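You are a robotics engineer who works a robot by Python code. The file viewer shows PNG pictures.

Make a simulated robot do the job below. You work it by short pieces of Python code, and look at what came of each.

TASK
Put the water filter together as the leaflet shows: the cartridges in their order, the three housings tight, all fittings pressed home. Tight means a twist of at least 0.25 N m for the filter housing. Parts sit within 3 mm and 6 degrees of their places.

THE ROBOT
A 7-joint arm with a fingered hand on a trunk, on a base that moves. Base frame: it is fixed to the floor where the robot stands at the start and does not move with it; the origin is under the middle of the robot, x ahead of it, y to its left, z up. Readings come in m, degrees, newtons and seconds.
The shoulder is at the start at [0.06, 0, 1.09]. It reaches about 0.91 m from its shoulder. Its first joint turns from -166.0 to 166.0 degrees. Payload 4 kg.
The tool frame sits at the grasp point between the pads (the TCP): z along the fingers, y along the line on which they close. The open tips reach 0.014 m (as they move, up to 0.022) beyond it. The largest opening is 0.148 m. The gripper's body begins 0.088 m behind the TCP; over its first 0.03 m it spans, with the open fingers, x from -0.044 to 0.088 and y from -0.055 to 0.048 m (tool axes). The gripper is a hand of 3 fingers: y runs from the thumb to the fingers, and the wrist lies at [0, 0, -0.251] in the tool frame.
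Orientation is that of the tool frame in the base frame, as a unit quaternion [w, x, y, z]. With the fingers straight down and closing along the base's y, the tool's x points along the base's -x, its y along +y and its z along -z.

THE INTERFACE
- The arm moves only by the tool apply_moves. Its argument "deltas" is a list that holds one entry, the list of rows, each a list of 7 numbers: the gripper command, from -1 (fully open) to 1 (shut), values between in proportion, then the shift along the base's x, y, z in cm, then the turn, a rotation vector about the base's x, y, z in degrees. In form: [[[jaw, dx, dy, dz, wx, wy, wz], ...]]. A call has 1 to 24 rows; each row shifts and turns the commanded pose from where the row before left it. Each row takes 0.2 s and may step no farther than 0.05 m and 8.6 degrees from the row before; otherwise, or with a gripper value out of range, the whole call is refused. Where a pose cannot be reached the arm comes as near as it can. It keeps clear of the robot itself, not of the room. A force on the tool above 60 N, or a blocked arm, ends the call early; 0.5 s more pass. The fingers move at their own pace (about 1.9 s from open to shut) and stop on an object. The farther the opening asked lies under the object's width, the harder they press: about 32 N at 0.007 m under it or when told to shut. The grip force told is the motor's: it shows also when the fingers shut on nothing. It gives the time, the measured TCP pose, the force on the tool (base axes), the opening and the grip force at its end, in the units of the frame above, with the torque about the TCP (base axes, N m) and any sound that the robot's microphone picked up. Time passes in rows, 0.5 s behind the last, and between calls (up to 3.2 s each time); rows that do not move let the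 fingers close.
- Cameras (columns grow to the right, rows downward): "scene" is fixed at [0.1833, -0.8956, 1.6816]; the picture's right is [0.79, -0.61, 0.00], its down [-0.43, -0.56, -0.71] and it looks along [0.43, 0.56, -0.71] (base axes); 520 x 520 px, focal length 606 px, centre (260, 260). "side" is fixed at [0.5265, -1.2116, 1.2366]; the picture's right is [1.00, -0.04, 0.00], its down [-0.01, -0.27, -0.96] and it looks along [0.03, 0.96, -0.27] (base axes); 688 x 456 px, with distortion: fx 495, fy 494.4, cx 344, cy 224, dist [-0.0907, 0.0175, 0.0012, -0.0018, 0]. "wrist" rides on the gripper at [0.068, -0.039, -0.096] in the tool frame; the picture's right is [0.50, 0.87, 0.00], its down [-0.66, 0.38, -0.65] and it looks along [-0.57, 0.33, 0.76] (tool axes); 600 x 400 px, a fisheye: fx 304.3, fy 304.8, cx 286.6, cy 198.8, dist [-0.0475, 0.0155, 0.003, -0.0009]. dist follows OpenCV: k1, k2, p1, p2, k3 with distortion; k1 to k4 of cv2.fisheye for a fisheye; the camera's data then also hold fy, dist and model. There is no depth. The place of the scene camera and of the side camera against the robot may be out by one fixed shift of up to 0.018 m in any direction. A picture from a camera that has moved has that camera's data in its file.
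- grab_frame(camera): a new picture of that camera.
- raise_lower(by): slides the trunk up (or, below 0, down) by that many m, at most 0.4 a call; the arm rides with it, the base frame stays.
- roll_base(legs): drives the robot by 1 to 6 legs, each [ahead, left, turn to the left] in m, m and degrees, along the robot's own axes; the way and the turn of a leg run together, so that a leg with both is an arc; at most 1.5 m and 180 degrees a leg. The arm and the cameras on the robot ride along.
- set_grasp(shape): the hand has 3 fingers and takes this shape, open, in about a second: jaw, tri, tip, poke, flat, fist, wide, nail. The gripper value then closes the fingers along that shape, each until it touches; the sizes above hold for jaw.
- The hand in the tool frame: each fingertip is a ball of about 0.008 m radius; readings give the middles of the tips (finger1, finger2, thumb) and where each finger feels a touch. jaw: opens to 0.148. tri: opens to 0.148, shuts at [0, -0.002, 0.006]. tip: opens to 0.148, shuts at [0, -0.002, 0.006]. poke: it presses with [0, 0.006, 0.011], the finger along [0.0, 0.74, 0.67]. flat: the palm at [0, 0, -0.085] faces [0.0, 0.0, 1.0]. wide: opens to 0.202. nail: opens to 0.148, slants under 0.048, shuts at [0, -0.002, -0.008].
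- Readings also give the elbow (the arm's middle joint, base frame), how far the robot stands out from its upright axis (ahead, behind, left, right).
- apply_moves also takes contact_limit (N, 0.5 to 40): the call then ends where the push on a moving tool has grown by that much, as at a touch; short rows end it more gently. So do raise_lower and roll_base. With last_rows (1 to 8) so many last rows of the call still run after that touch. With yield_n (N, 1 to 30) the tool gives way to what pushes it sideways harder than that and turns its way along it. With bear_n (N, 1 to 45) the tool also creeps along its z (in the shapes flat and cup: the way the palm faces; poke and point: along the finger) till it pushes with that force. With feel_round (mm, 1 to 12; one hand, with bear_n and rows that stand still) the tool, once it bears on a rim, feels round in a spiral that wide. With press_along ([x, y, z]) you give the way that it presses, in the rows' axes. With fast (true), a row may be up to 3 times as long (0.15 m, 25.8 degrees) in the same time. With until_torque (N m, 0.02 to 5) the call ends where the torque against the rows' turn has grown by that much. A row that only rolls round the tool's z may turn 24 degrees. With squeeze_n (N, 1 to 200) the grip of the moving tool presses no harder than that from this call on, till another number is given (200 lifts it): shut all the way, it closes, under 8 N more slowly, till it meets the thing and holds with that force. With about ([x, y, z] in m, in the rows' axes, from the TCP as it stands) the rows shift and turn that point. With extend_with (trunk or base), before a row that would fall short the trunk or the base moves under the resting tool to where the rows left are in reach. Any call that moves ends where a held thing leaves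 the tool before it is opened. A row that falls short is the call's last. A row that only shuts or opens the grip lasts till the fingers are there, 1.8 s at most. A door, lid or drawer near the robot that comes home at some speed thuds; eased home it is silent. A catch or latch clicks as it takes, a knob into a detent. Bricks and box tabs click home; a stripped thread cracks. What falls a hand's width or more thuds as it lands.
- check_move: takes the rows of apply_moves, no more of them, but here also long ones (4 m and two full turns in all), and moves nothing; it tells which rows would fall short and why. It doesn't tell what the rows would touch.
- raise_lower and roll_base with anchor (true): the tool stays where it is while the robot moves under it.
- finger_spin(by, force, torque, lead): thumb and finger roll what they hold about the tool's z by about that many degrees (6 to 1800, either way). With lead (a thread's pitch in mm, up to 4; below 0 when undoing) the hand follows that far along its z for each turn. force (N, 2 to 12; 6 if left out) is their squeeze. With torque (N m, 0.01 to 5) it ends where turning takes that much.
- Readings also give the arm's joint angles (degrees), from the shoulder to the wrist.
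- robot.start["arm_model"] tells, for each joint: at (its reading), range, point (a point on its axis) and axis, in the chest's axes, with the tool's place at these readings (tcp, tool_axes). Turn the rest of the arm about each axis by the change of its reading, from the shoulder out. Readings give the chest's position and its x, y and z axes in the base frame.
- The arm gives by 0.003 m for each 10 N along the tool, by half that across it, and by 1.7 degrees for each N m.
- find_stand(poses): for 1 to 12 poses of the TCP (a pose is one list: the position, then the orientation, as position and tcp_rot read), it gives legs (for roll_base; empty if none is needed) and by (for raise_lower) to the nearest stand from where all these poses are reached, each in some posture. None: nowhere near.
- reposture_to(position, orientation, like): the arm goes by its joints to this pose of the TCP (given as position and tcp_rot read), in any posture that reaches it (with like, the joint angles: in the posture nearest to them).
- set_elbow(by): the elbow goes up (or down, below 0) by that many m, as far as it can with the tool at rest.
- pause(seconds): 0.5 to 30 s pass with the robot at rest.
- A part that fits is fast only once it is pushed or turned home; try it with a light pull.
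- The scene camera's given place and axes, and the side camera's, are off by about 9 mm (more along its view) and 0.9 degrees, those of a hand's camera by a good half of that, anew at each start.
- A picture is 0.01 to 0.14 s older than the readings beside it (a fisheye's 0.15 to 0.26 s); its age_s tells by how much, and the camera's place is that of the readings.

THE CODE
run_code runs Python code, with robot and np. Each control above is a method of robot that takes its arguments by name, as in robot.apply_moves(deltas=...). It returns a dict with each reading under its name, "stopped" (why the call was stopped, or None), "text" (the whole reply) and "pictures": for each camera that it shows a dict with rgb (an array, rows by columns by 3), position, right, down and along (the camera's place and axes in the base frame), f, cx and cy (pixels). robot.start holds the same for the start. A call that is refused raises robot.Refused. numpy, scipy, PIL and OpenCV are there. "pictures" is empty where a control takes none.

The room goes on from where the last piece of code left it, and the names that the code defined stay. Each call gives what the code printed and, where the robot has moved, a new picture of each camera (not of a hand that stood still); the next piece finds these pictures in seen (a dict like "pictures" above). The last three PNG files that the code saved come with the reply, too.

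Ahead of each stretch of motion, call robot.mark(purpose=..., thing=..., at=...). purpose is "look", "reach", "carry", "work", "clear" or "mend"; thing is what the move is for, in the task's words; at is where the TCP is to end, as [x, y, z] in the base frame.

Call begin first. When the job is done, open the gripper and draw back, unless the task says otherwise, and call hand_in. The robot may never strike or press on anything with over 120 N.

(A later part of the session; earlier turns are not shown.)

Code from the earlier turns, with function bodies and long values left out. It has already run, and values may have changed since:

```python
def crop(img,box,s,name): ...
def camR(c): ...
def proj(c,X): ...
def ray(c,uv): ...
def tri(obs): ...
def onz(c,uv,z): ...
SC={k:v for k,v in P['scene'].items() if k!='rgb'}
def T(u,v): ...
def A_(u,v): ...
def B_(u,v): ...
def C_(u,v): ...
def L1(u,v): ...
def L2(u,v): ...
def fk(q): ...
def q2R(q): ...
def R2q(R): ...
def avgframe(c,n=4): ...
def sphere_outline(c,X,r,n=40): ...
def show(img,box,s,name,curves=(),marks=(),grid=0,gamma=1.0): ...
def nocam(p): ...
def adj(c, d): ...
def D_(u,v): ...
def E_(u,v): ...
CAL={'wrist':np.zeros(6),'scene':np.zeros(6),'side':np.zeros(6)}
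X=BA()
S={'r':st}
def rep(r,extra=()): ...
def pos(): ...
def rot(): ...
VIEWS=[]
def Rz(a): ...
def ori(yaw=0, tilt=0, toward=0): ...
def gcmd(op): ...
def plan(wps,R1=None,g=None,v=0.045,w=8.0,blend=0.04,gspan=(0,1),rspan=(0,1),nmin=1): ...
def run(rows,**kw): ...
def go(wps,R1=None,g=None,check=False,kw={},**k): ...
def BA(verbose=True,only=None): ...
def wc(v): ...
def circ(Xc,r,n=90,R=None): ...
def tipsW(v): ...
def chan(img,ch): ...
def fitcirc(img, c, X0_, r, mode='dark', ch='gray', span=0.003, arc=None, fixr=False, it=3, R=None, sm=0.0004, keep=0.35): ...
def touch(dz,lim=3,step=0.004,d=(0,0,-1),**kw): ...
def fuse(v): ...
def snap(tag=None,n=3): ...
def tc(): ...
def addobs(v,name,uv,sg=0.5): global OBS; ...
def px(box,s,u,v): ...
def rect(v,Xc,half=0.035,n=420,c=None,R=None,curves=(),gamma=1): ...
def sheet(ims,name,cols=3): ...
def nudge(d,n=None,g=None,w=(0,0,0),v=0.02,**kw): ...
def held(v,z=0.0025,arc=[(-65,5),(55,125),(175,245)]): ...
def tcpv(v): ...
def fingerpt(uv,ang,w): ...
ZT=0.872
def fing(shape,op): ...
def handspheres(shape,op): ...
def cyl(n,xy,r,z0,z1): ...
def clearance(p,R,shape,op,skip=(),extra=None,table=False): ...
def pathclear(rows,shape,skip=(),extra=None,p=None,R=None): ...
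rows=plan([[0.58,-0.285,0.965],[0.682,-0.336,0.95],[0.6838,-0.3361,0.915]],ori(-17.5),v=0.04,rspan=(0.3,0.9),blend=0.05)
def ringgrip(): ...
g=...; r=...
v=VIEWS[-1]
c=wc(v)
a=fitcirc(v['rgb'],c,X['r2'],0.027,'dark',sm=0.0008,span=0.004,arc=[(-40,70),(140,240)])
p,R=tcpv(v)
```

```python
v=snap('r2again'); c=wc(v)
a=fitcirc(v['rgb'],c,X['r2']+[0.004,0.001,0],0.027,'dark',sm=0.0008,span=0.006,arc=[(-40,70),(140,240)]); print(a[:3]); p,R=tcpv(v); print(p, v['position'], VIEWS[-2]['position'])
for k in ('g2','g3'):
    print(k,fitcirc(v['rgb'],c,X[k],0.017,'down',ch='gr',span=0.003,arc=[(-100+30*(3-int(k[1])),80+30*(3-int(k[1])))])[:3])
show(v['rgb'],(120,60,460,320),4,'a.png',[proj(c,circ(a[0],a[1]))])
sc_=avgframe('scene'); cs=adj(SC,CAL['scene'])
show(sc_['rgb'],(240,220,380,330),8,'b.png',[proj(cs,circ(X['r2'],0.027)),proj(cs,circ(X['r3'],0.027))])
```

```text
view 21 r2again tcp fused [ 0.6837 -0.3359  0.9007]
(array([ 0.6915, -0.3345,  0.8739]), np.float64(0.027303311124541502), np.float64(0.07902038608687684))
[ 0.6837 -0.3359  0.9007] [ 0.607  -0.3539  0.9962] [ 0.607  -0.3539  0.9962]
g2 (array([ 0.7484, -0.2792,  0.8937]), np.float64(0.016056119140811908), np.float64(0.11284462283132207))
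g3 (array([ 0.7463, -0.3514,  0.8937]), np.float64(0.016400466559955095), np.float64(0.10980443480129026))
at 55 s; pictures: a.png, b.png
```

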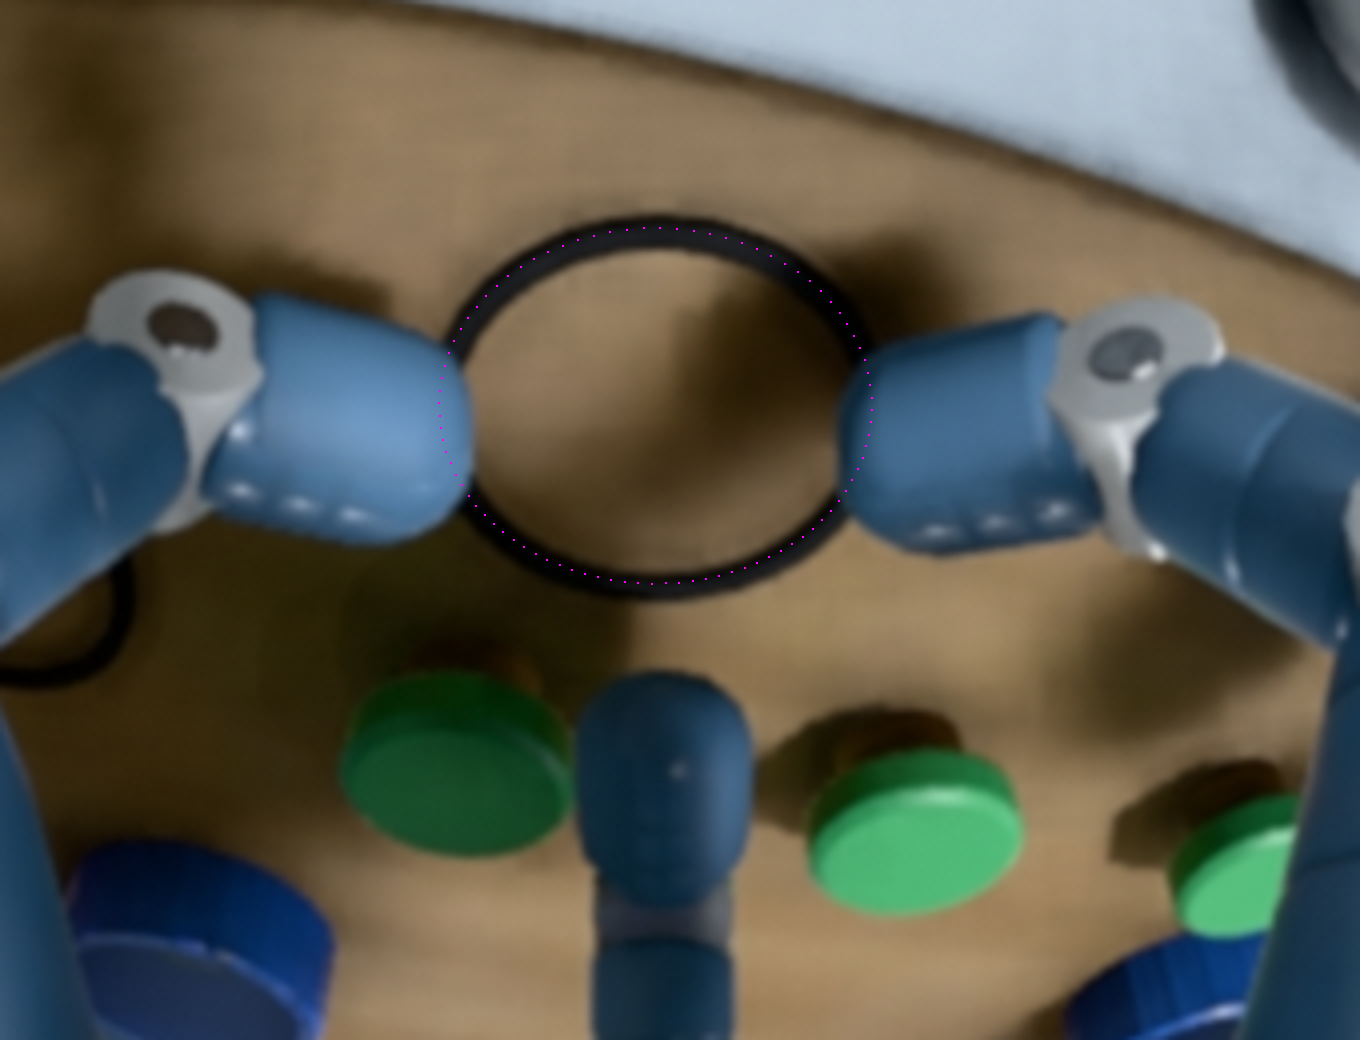

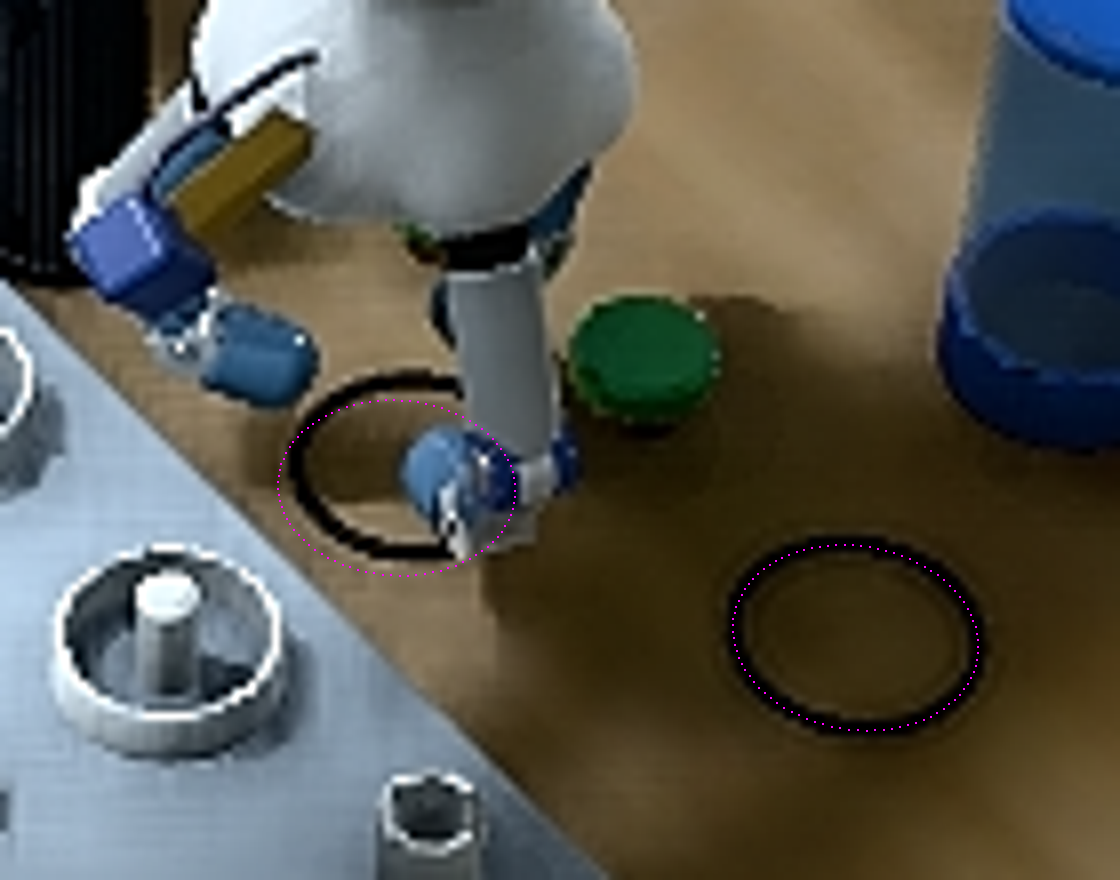

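```python
def still(n=1): return [[S['g'],0,0,0,0,0,0]]*n
def go(wps,R1=None,g=None,check=False,kw={},settle=1,**k):
    rows=plan(wps,R1,g,**k)
    if check:
        print(len(rows),robot.check_move(deltas=[rows[:24]])['text']); return
    return run(rows+[[rows[-1][0],0,0,0,0,0,0]]*settle,**kw)
robot.mark(purpose='mend',thing='O-ring',at=[0.690,-0.334,0.876])
print(clearance([0.690,-0.334,0.876],ori(-13),'nail',0.055))
go([[0.690,-0.334,0.897]],ori(-13),g=gcmd(0.056),settle=2,nmin=2)
v=snap('r2b'); c=wc(v)
a=fitcirc(v['rgb'],c,[0.690,-0.334,0.8739],0.027,'dark',sm=0.0008,span=0.004,arc=[(-40,70),(140,240)]); print(a[:3]); p,R=tcpv(v); print(p)
show(v['rgb'],(120,60,460,320),4,'a.png',[proj(c,circ(a[0],a[1])),proj(c,circ(X['g3'],0.016))])
```

```text
[(0.0028, 'plate', 'f11'), (0.0048, 'g3', 'f22'), (0.0097, 'g2', 'f22')]
time=55.7 | position=[0.689, -0.3362, 0.897] | tcp_rot=[0.0, 0.115, 0.993, 0.002] | wrist_force=[-0.6, 0.2, 0.6] | ft_torque=[0.01, -0.01, 0.0] | opening=0.0548 | grasp_force=0.0 | joint angles=[-110.6, -71.9, -114.2, 79.1, -66.2, 71.2, -75.1] | stopped= None
   >> mean force: [-0.39, -0.12, -0.27]
   >> joints allow a turn about the tool's z of: [260.0, -100.0]
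view 22 r2b tcp fused [ 0.6893 -0.3357  0.8966]
(array([ 0.6904, -0.3347,  0.8739]), np.float64(0.02737545967039715), np.float64(0.09949084526069199))
[ 0.6893 -0.3357  0.8966]
at 56 s; pictures: scene, wrist, side, a.png
```

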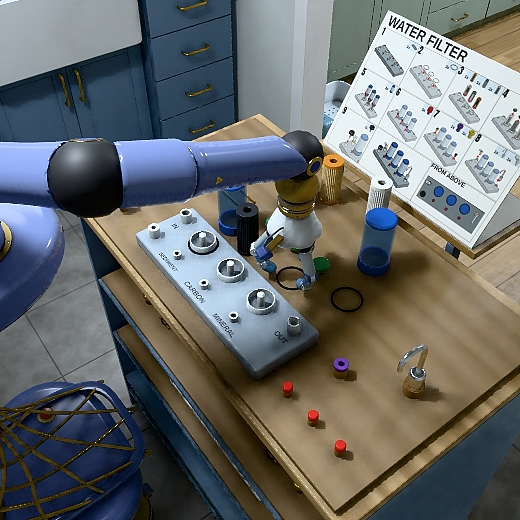

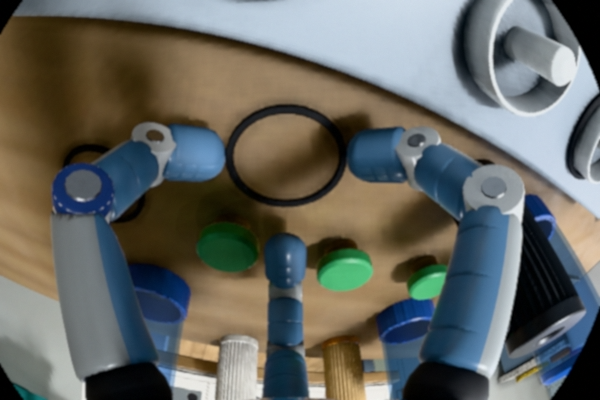

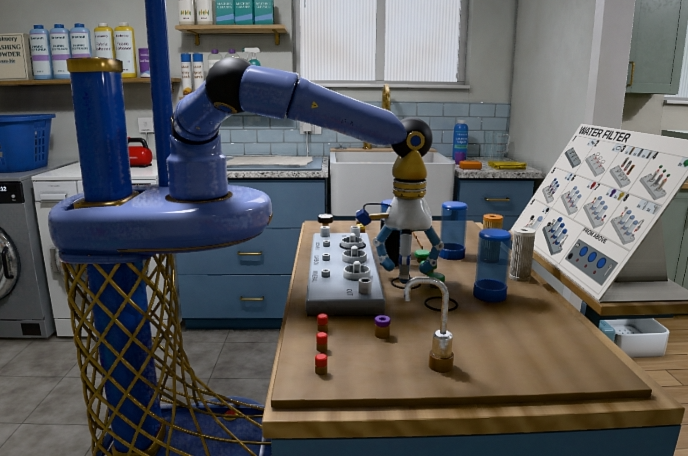

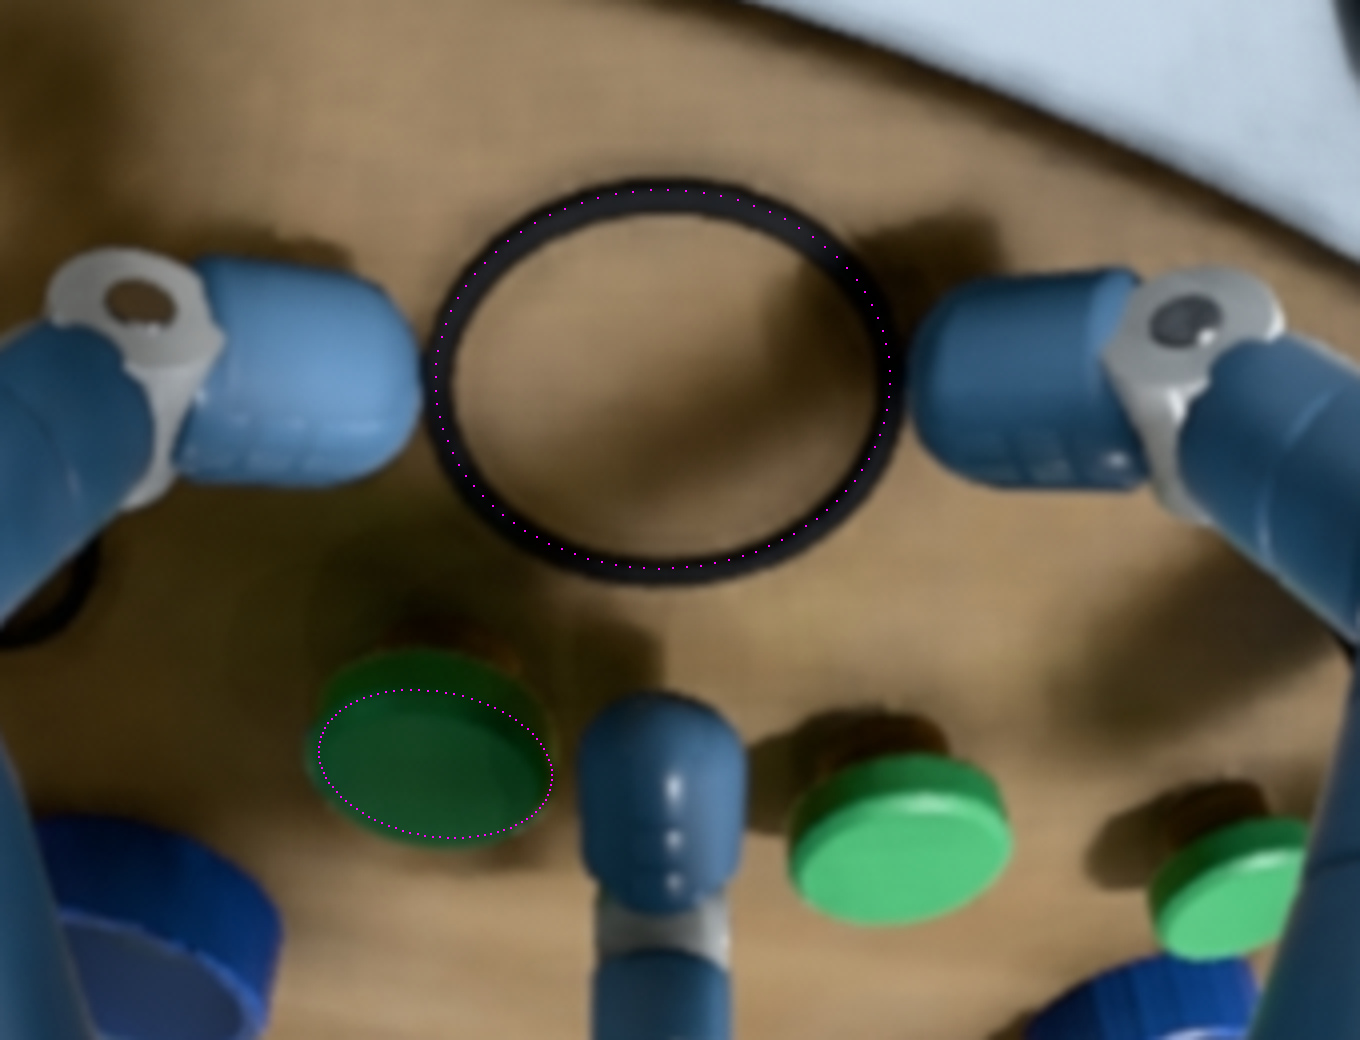

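```python
g=S['g']
run([[g,0.05,0.12,-0.5,0,0,0]]+[[g,0,0,-0.35,0,0,0]]*6,contact_limit=5)
print(S['r']['fingertips'])
def ringgrip(sq=5.5):
    r=run([[S['g'],0,0,-0.25,0,0,0],[gcmd(0.051),0,0,-0.25,0,0,0],[gcmd(0.042),0,0,-0.1,0,0,0]]+[[gcmd(0.042),0,0,0,0,0,0]]*3,squeeze_n=sq)
    print(r['fingertips']); return r
r=ringgrip()
v=snap('r2grip',2)
show(v['rgb'],(120,60,460,320),4,'a.png')
```

```text
time=57.8 | position=[0.6895, -0.3331, 0.8783] | tcp_rot=[0.0, 0.115, 0.993, 0.002] | wrist_force=[0.0, 0.4, 1.6] | ft_torque=[-0.05, 0.01, 0.01] | opening=0.0549 | grasp_force=0.0 | joint angles=[-111.1, -73.5, -115.3, 79.1, -67.4, 69.6, -74.5] | stopped= stopped in row 7: the force on the tool changed by as much as was asked; the commanded pose now lies on the row's line, as far along as the tool got
   >> touch: [-, [-0.029, 0.0156, 0.0056], [-0.0002, -0.033, 0.0053]]
   >> joints allow a turn about the tool's z of: [260.0, -100.0]
   >> stopped in row 7: the force on the tool changed by as much as was asked; the commanded pose now lies on the row's line, as far along as the tool got
[[0.0304, 0.0178, -0.0041], [-0.0302, 0.0178, -0.0033], [-0.0004, -0.0366, -0.0039]]
time=59.1 | position=[0.69, -0.3327, 0.8757] | tcp_rot=[0.002, 0.115, 0.993, 0.001] | wrist_force=[0.1, 0.2, 9.6] | ft_torque=[-0.02, -0.06, -0.01] | opening=0.0519 | grasp_force=4.7 | joint angles=[-111.1, -73.7, -115.5, 79.4, -67.8, 69.1, -74.2] | stopped= None
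   >> mean force: [-0.28, -0.2, 9.11]
   >> touch: [[0.0239, 0.0134, -0.0003], [-0.0253, 0.0138, 0.0011], [0.0009, -0.0306, 0.0]]
   >> joints allow a turn about the tool's z of: [260.0, -100.0]
[[0.0279, 0.0154, -0.0061], [-0.0279, 0.0174, -0.0052], [0.0001, -0.0337, -0.0064]]
view 23 r2grip tcp fused [ 0.6899 -0.3336  0.8758]
at 59 s; pictures: scene, wrist, side, a.png
```

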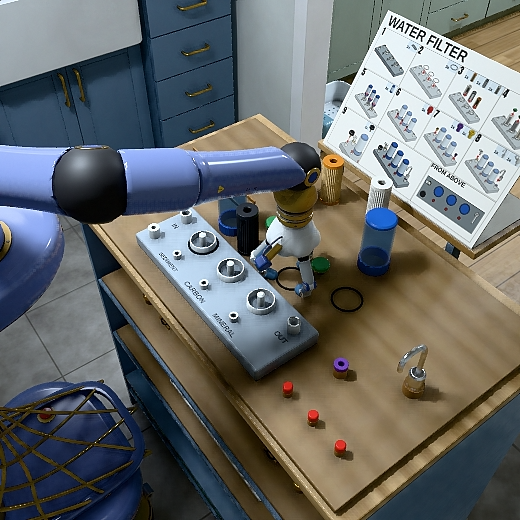

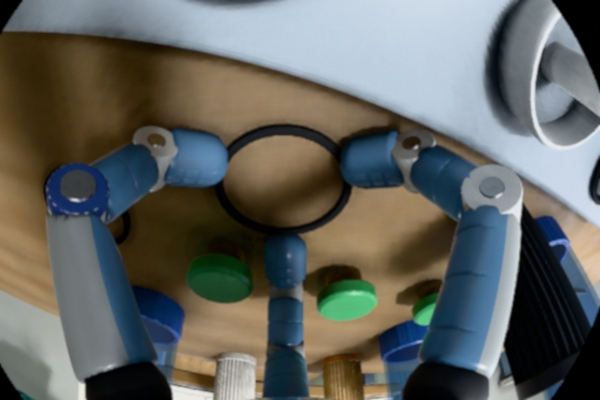

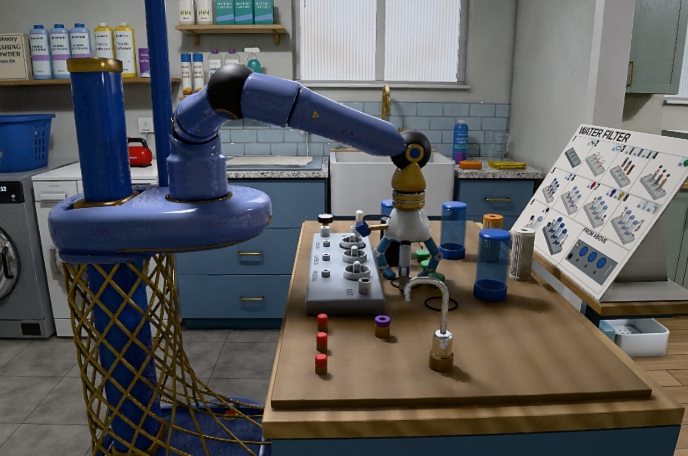

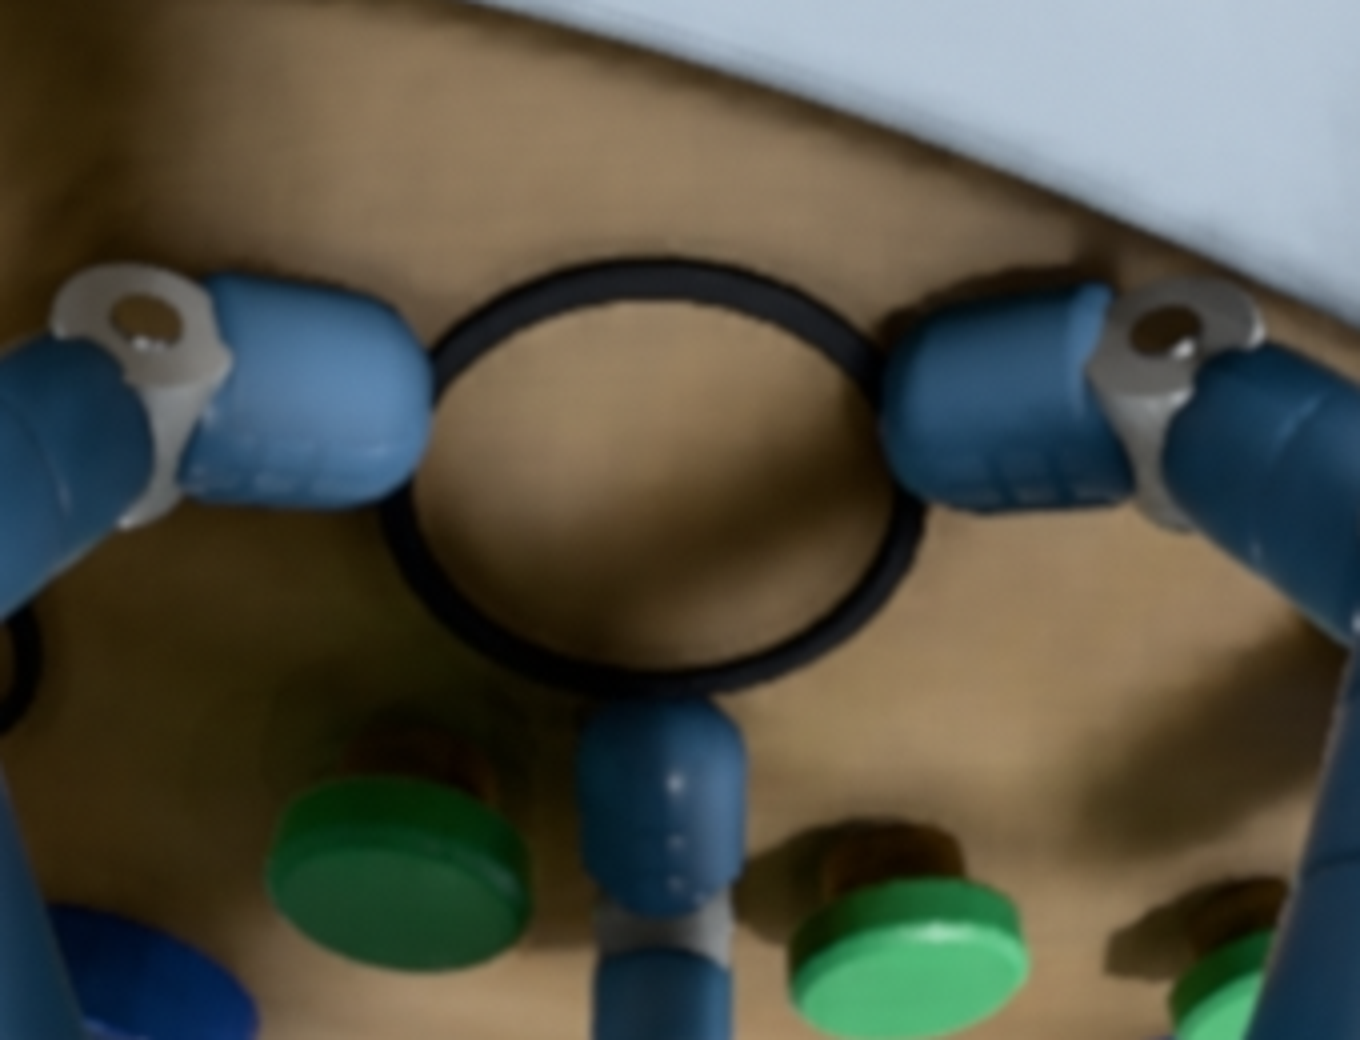

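```python
g=S['g']; robot.mark(purpose='carry',thing='O-ring',at=[0.595,-0.279,0.907])
r=run([[g,0,0,0.3,0,0,0],[g,0,0,0.4,0,0,0],[g,0,0,0.6,0,0,0],[g,0,0,0.8,0,0,0]])
print(r['fingertips'])
if not r['stopped'] and r['opening']>0.05:
    rows=plan([[0.688,-0.333,0.945],[0.60,-0.283,0.948],[X['post2'][0],X['post2'][1]+0.0005,0.938]],ori(-24),v=0.03,rspan=(0.3,1),blend=0.03)
    print(pathclear(rows,'nail'))
    run(rows+still(1))
v=snap('seat2'); c=wc(v)
show(v['rgb'],(120,20,460,300),4,'a.png',marks=[proj(c,X[k])[0] for k in X])
```

```text
time=60.3 | position=[0.6887, -0.3336, 0.8924] | tcp_rot=[0.001, 0.115, 0.993, 0.001] | wrist_force=[0.5, -0.2, 0.0] | ft_torque=[0.02, 0.03, 0.01] | opening=0.0512 | grasp_force=5.7 | joint angles=[-110.6, -72.0, -114.4, 79.8, -66.7, 70.6, -74.4] | stopped= None
   >> touch: [[0.0257, 0.0111, 0.002], [-0.0257, 0.0144, 0.0023], [0.0042, -0.0294, 0.0022]]
   >> joints allow a turn about the tool's z of: [260.0, -100.0]
[[0.0273, 0.0158, -0.0071], [-0.0268, 0.0161, -0.0062], [0.0, -0.0328, -0.0061]]
(0.0103, 'plate', 'f12', 0)
time=62.7 | position=[0.5954, -0.2765, 0.9373] | tcp_rot=[-0.004, 0.207, 0.978, -0.002] | wrist_force=[-0.5, 0.3, 0.0] | ft_torque=[0.04, 0.0, 0.03] | opening=0.0512 | grasp_force=5.3 | joint angles=[-96.2, -58.7, -109.4, 108.0, -63.3, 64.9, -53.6] | stopped= None
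   >> touch: [[0.0257, 0.0118, 0.0023], [-0.0263, 0.0127, 0.0026], [0.0048, -0.0289, 0.0019]]
   >> joints allow a turn about the tool's z of: [250.0, -120.0]
view 24 seat2 tcp fused [ 0.5948 -0.2768  0.9369]
at 63 s; pictures: scene, wrist, side, a.png
```

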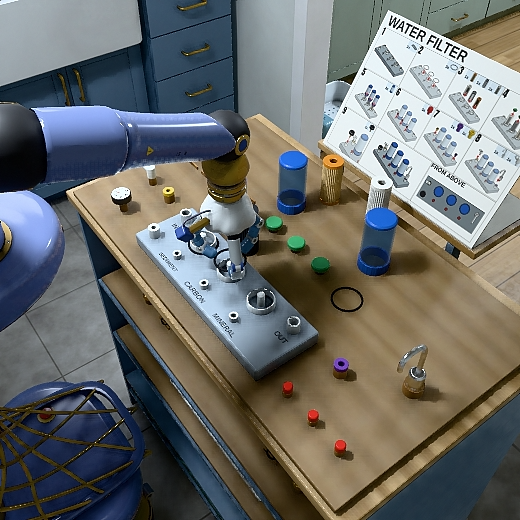

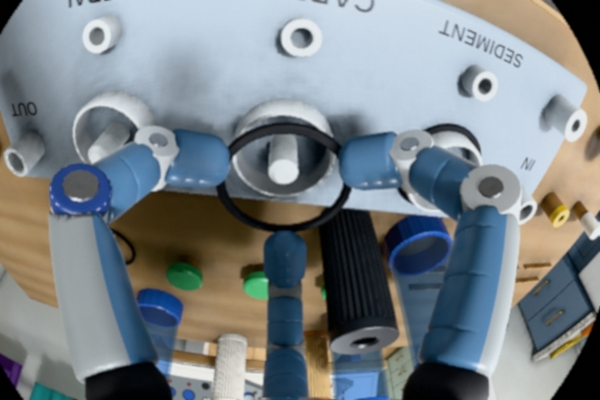

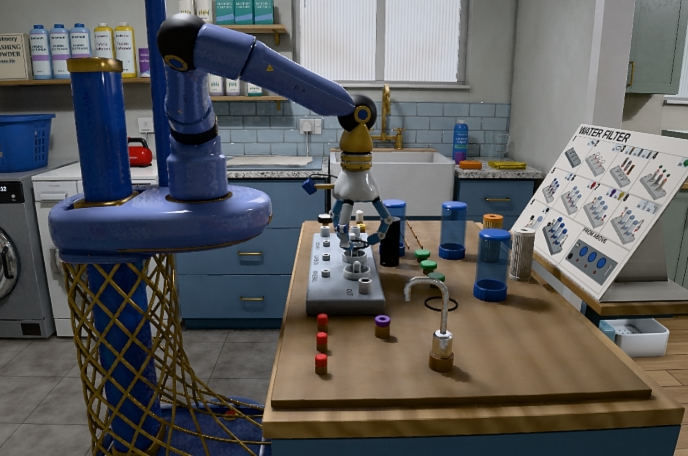

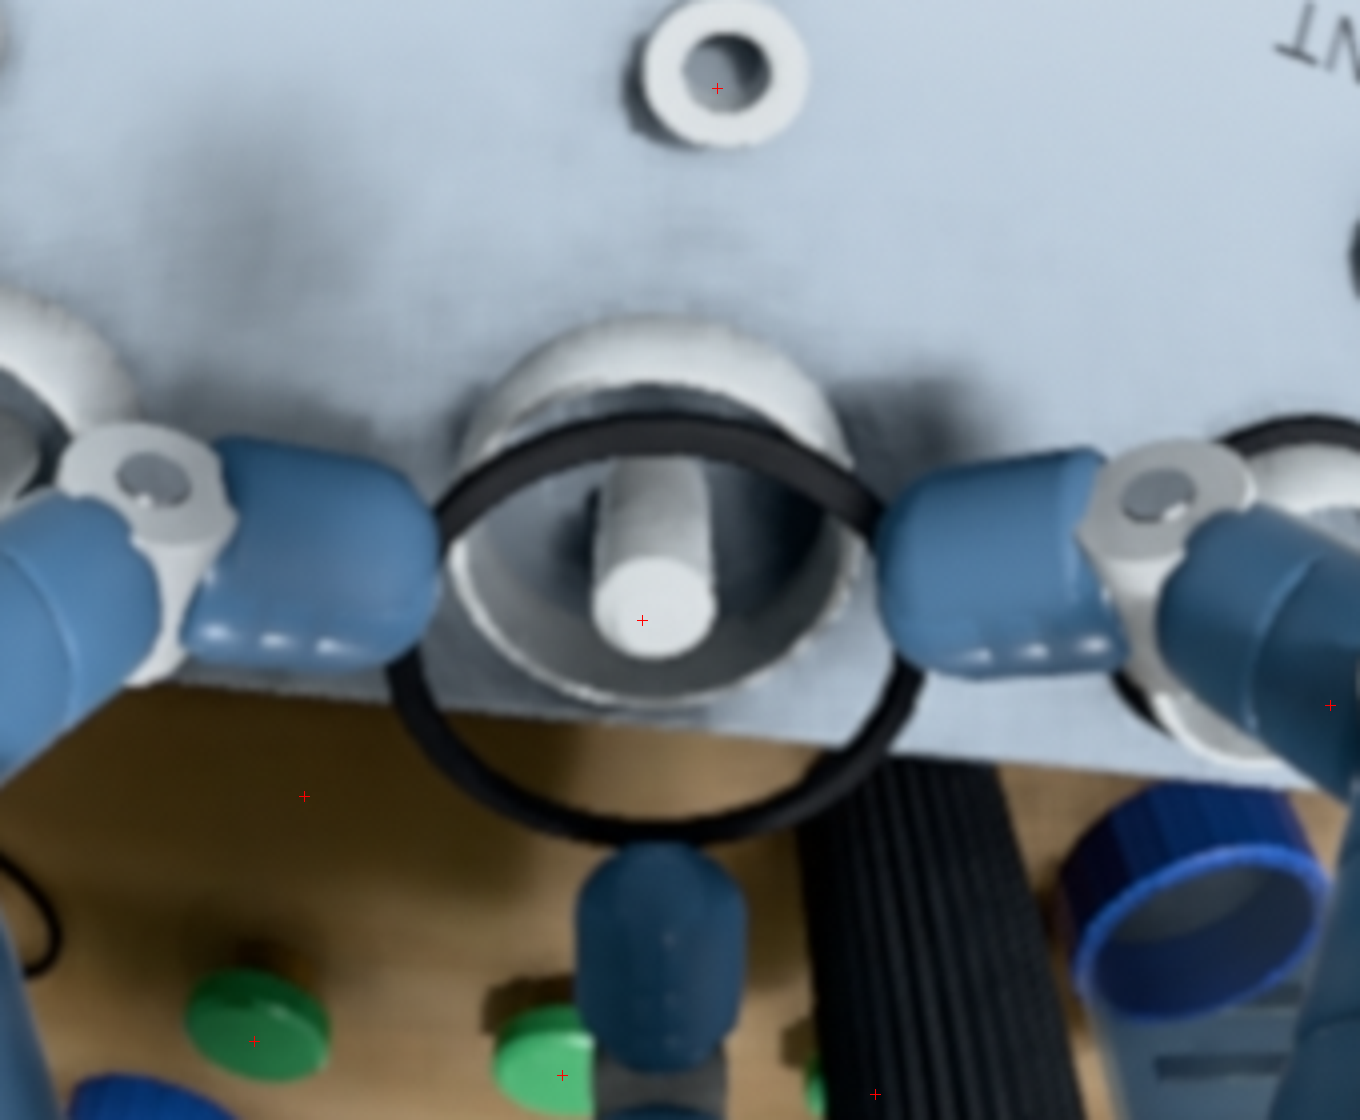

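```python
HR={'v1':0.0042,'v2':0.0042,'v3':0.0042,'portG':0.0042,'portIN':0.0072,'portOUT':0.0072}
def holeobs(v,names,add=True,sg=0.4):
    ims=[]
    for k in names:
        c=wc(v); uv=proj(c,X[k])[0]
        if not(8<uv[0]<592 and 8<uv[1]<392): continue
        a=fitcirc(v['rgb'],c,X[k],HR[k],'up',span=0.003,sm=0.0003,keep=0.25)
        print(k,'d(mm)',((a[0]-X[k])*1000).round(1),'r',round(a[1]*1000,2),'e',round(a[2],2))
        ims.append(rect(v,a[0],half=0.014,n=220,curves=(a[1],)))
        if add and abs(a[1]-HR[k])<0.0008 and a[2]<0.3: addobs(v,k,proj(c,a[0])[0],sg)
    return ims
ims=holeobs(VIEWS[24],['v1','v2','v3','portG','portOUT'])+holeobs(VIEWS[1],['v1','v2','v3'])+holeobs(VIEWS[2],['portG','portIN'])+holeobs(VIEWS[15],['v1','portIN'])+holeobs(VIEWS[16],['v1','portIN'])+holeobs(VIEWS[18],['v1','portIN'])
sheet(ims,'b.png',6)
addobs(VIEWS[24],'post2',px((120,20),4,655,611),0.6)
addobs(VIEWS[24],'black',(363.5,341.5),0.8)
BA(only=['post1','post2','post3','v1','v2','v3','portIN','portOUT','portG','r3','black'])
v=VIEWS[24]; c=wc(v)
print(fitcirc(v['rgb'],c,[X['post2'][0],X['post2'][1],0.9158],0.023,'bright',sm=0.0005,fixr=True,arc=[(-90,90)])[:3])
h=held(v); p,R=tcpv(v); print(h,p,p+R@h)
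```

```text
v1 d(mm) [-1.5  2.1  0. ] r 4.13 e 0.01
v2 d(mm) [-1.7  0.7  0. ] r 4.34 e 0.01
v3 d(mm) [-2.1 -0.4  0. ] r 4.33 e 0.01
portG d(mm) [-1.7  3.5  0. ] r 3.89 e 0.1
portOUT d(mm) [-1.3 -2.3  0. ] r 7.22 e 0.18
v1 d(mm) [0.5 0.3 0. ] r 3.4 e 0.1
v2 d(mm) [ 0.4 -0.1  0. ] r 3.9 e 0.11
v3 d(mm) [ 0.1 -0.1  0. ] r 4.21 e 0.1
portG d(mm) [-0.3  0.3  0. ] r 4.18 e 0.09
portIN d(mm) [0.2 0.5 0. ] r 7.41 e 0.1
v1 d(mm) [0.1 0.1 0. ] r 4.21 e 0.01
portIN d(mm) [0.2 0.5 0. ] r 7.08 e 0.11
v1 d(mm) [-0.5  1.5  0. ] r 4.32 e 0.01
portIN d(mm) [0.7 2.7 0. ] r 7.11 e 0.17
v1 d(mm) [0.1 0.3 0. ] r 4.26 e 0.01
portIN d(mm) [0.2 0.2 0. ] r 7.07 e 0.11
cost 59.30924348980756 587
wrist [-0.3807  0.0347 -2.272 ] [ 0.7455 -0.5839  0.1749]
scene [ 1.9617 -7.7641 -0.6867] [0.6165 0.0555 0.1476]
side [3.7903 5.4814 7.1042] [-0.2948 -0.6822  0.0559]
sd wrist [0.3659 0.3586 0.7524] [0.0789 0.0772 0.0907]
views [[-0.2, -0.0, 0.2], [0.3, 0.2, -0.1], [0.8, -0.3, -1.1], [-0.1, -0.2, -0.3], [-0.7, 1.0, 0.0], [0.3, -0.7, -0.1], [-0.0, 0.4, 0.0], [-0.2, 0.2, 0.0], [-0.1, 0.1, 0.0], [-0.3, 0.2, 0.0], [0.1, -0.0, -0.0], [-0.0, -0.2, -0.0], [0.4, -0.3, -0.3], [0.3, -0.2, 0.0], [0.1, 0.0, 0.0], [-0.3, 0.4, 1.3], [-0.4, -0.5, 0.4]]
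black [ 0.6747 -0.2218  0.9713] [0.9 0.6 0.7]
portG [ 0.5377 -0.1114  0.9232] [0.5 0.6 0.7]
portIN [ 0.608  -0.1127  0.9235] [0.5 0.6 0.6]
portOUT [ 0.6021 -0.4421  0.9236] [0.7 0.7 0.6]
post1 [ 0.5965 -0.1877  0.9283] [0.5 0.5 0.6]
post2 [ 0.5945 -0.2776  0.9283] [0.6 0.5 0.6]
post3 [ 0.5935 -0.3676  0.9283] [0.8 0.6 0.6]
r3 [ 0.7355 -0.4317  0.8738] [0.9 0.8 0.5]
v1 [ 0.5403 -0.1871  0.9136] [0.5 0.5 0.6]
v2 [ 0.5389 -0.2768  0.9136] [0.5 0.5 0.6]
v3 [ 0.5375 -0.3663  0.9137] [0.6 0.5 0.6]
(array([ 0.5951, -0.2775,  0.9158]), 0.023, np.float64(0.11337642055216784))
[ 0.0002 -0.0002  0.0025] [ 0.5961 -0.277   0.9362] [ 0.5958 -0.2771  0.9337]
at 63 s; pictures: b.png
```

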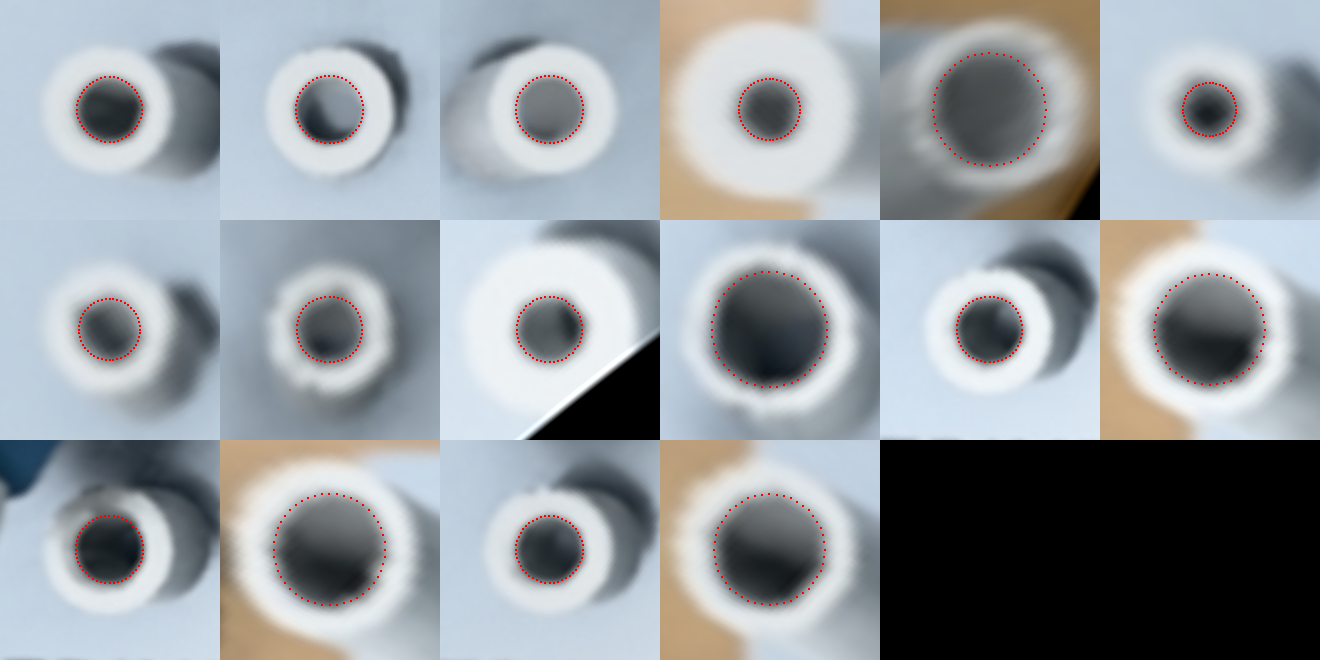

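```python
def ringplace(d,z0):
    g=S['g']; dz=(z0-0.9055)*100
    r=run([[g,d[0]*100,d[1]*100,-0.5,0,0,0]]+[[g,0,0,-(dz-0.5)/6,0,0,0]]*6,contact_limit=5)
    return r
r=ringplace((-0.0010,-0.0004),0.9362)
v=snap('seat2c',2)
show(v['rgb'],(120,20,460,300),4,'a.png')
if r['position'][2]<0.909:
    robot.mark(purpose='clear',thing='O-ring',at=[0.595,-0.278,0.946])
    g=gcmd(0.056)
    run([[g,0,0,0.15,0,0,0],[g,0,0,0.2,0,0,0],[g,0,0,0.8,0,0,0],[g,0,0,1.5,0,0,0],[g,0,0,1.5,0,0,0]])
    v=snap('seat2d',2)
    show(v['rgb'],(120,20,460,300),4,'b.png')
    for yaw in(-50,-45,-40):
        rows=plan([[0.63,-0.36,0.955],[0.725,-0.432,0.945],[X['r3'][0],X['r3'][1],0.90]],ori(yaw),v=0.04,rspan=(0.1,0.8),blend=0.05)
        print(yaw,pathclear(rows,'nail'),clearance([X['r3'][0],X['r3'][1],0.876],ori(yaw),'nail',0.055))
```

```text
time=64.5 | position=[0.5947, -0.2784, 0.9071] | tcp_rot=[-0.004, 0.207, 0.978, -0.002] | wrist_force=[0.5, 0.0, 0.5] | ft_torque=[0.01, -0.04, 0.02] | opening=0.0511 | grasp_force=5.7 | joint angles=[-97.4, -61.2, -112.6, 108.5, -66.6, 62.3, -52.2] | stopped= None
   >> touch: [[0.0265, 0.012, 0.0022], [-0.0249, 0.0134, 0.0009], [0.005, -0.0289, 0.0013]]
   >> joints allow a turn about the tool's z of: [240.0, -120.0]
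view 25 seat2c tcp fused [ 0.595  -0.2775  0.9068]
time=65.8 | position=[0.5952, -0.2774, 0.9483] | tcp_rot=[-0.004, 0.207, 0.978, -0.002] | wrist_force=[-0.9, -0.7, 0.5] | ft_torque=[-0.01, -0.01, 0.04] | opening=0.0553 | grasp_force=0.1 | joint angles=[-95.5, -57.8, -108.1, 107.7, -62.0, 66.0, -54.5] | stopped= None
   >> joints allow a turn about the tool's z of: [250.0, -120.0]
view 26 seat2d tcp fused [ 0.5949 -0.2776  0.9486]
-50 (0.0144, 'post2', 'f12', 1) [(0.006, 'g3', 'f12'), (0.0247, 'hC', 'body'), (0.0461, 'plate', 'th1')]
-45 (0.0144, 'post2', 'f12', 1) [(0.0093, 'g3', 'f12'), (0.0193, 'hC', 'f21'), (0.0498, 'plate', 'th1')]
-40 (0.0142, 'hC', 'f21', 9) [(0.0131, 'g3', 'f12'), (0.0141, 'hC', 'f21'), (0.0516, 'portOUT', 'cam')]
at 66 s; pictures: scene, wrist, side, a.png, b.png
```

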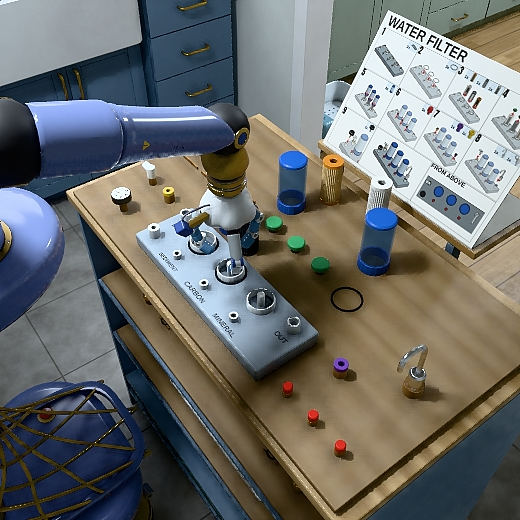

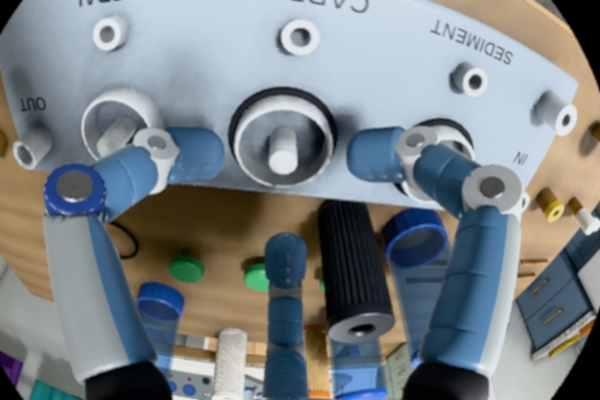

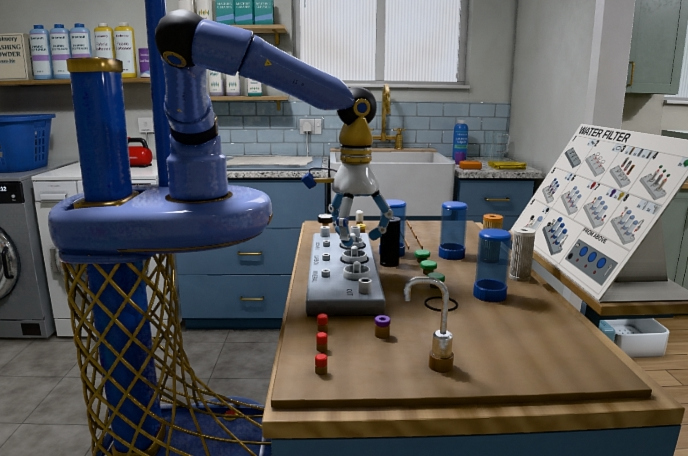

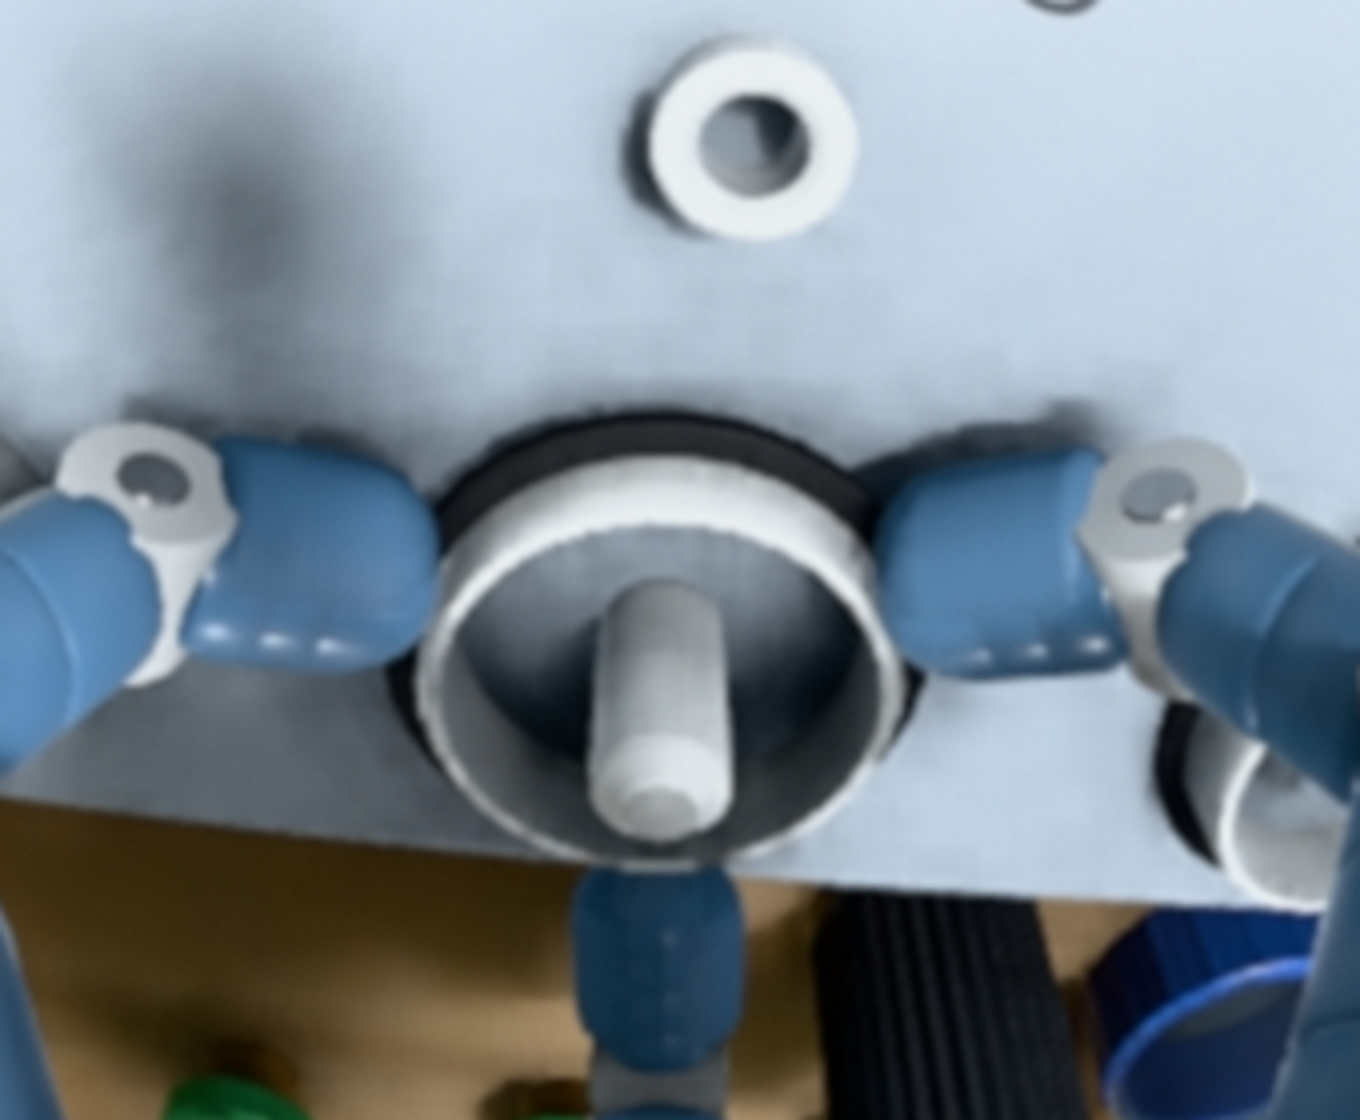

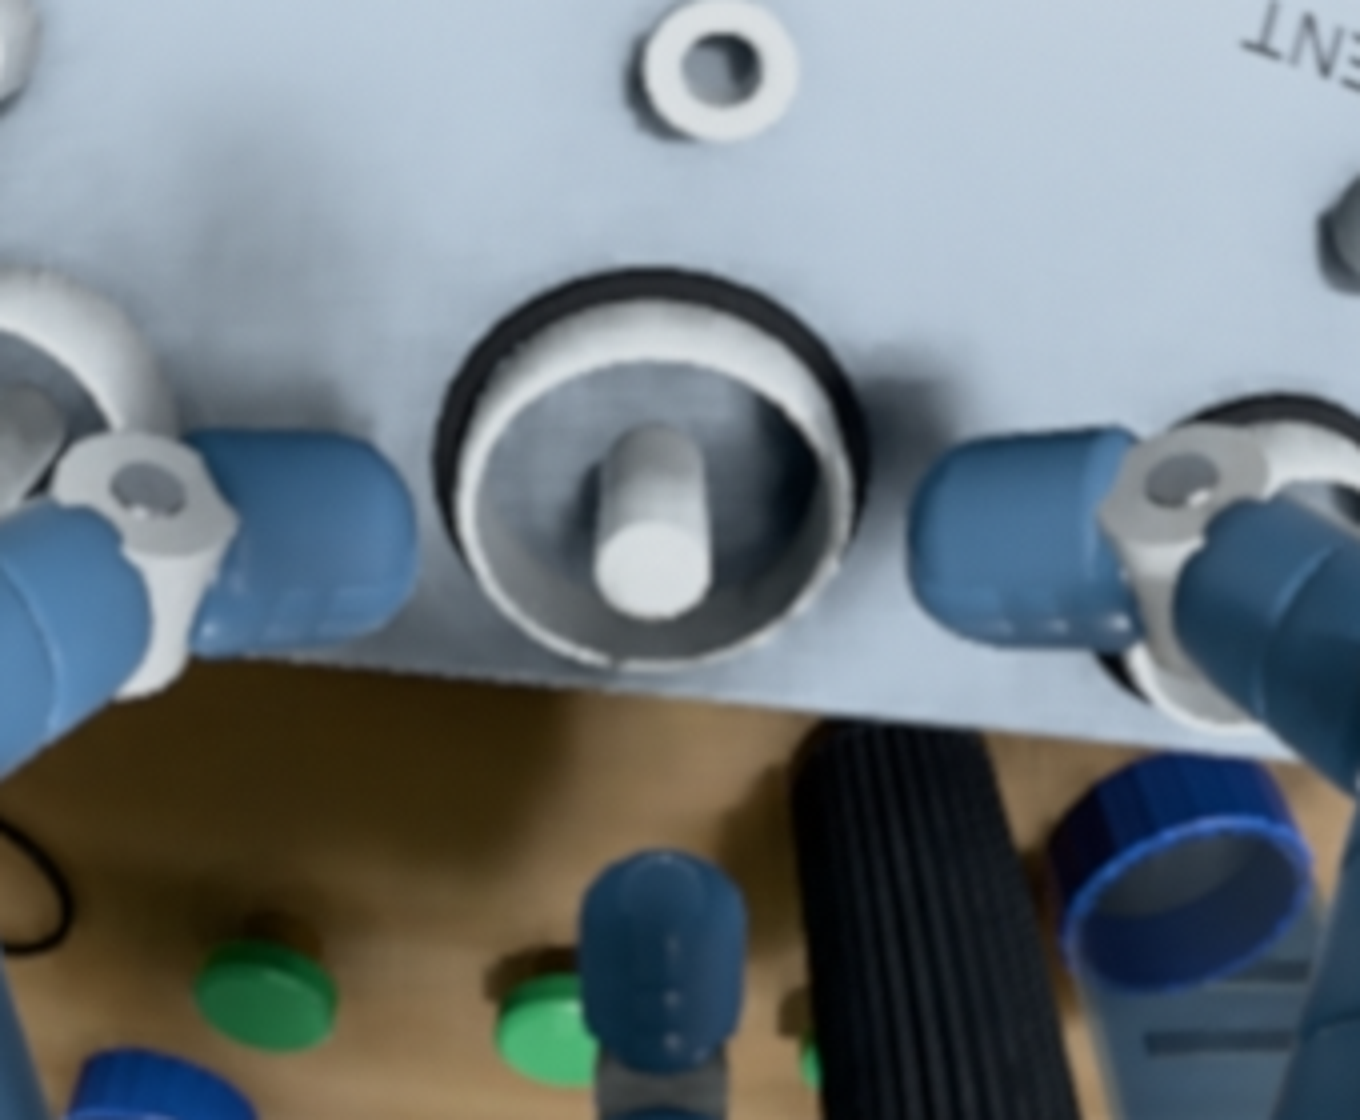

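```python
robot.mark(purpose='reach',thing='O-ring',at=[0.7355,-0.4317,0.876])
r=rep(robot.roll_base(legs=[[0.005,-0.19,0]]),['robot x, y, heading','chest position'])
rows=plan([[0.725,-0.435,0.945],[X['r3'][0],X['r3'][1]+0.0004,0.90]],ori(-40),v=0.04,rspan=(0,0.8),blend=0.04)
pc=pathclear(rows,'nail'); print(pc)
if pc[0]>0.005:
    run(rows+still(1))
    v=snap('r3'); c=wc(v)
    a=fitcirc(v['rgb'],c,X['r3'],0.027,'dark',sm=0.0008,span=0.004); print(a[:3]); p,R=tcpv(v); print(p)
    show(v['rgb'],(120,60,460,320),4,'a.png',[proj(c,circ(a[0],a[1]))])
```

```text
time=67.8 | position=[0.6005, -0.4637, 0.9471] | tcp_rot=[-0.004, 0.206, 0.979, -0.002] | wrist_force=[-0.8, -0.3, -0.7] | ft_torque=[0.0, -0.01, -0.01] | opening=0.0553 | grasp_force=0.0 | joint angles=[-95.4, -57.8, -108.2, 107.7, -62.0, 66.0, -54.5] | robot x, y, heading=[0.1801, -0.2081, 0.3] | chest position=[0.1789, -0.2073, 1.1474] | stopped= None
(0.0138, 'hC', 'f21', 7)
time=69.8 | position=[0.735, -0.4315, 0.9006] | tcp_rot=[0.002, 0.343, 0.939, 0.0] | wrist_force=[0.5, -1.0, -0.2] | ft_torque=[0.0, -0.02, 0.01] | opening=0.0553 | grasp_force=0.0 | joint angles=[-120.5, -68.2, -117.2, 82.4, -62.9, 68.0, -37.7] | stopped= None
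   >> joints allow a turn about the tool's z of: [220.0, -140.0]
view 27 r3 tcp fused [ 0.7347 -0.4322  0.9009]
(array([ 0.7339, -0.4324,  0.8738]), np.float64(0.026778689860810407), np.float64(0.14920058658678645))
[ 0.7347 -0.4322  0.9009]
at 70 s; pictures: scene, wrist, side, a.png
```

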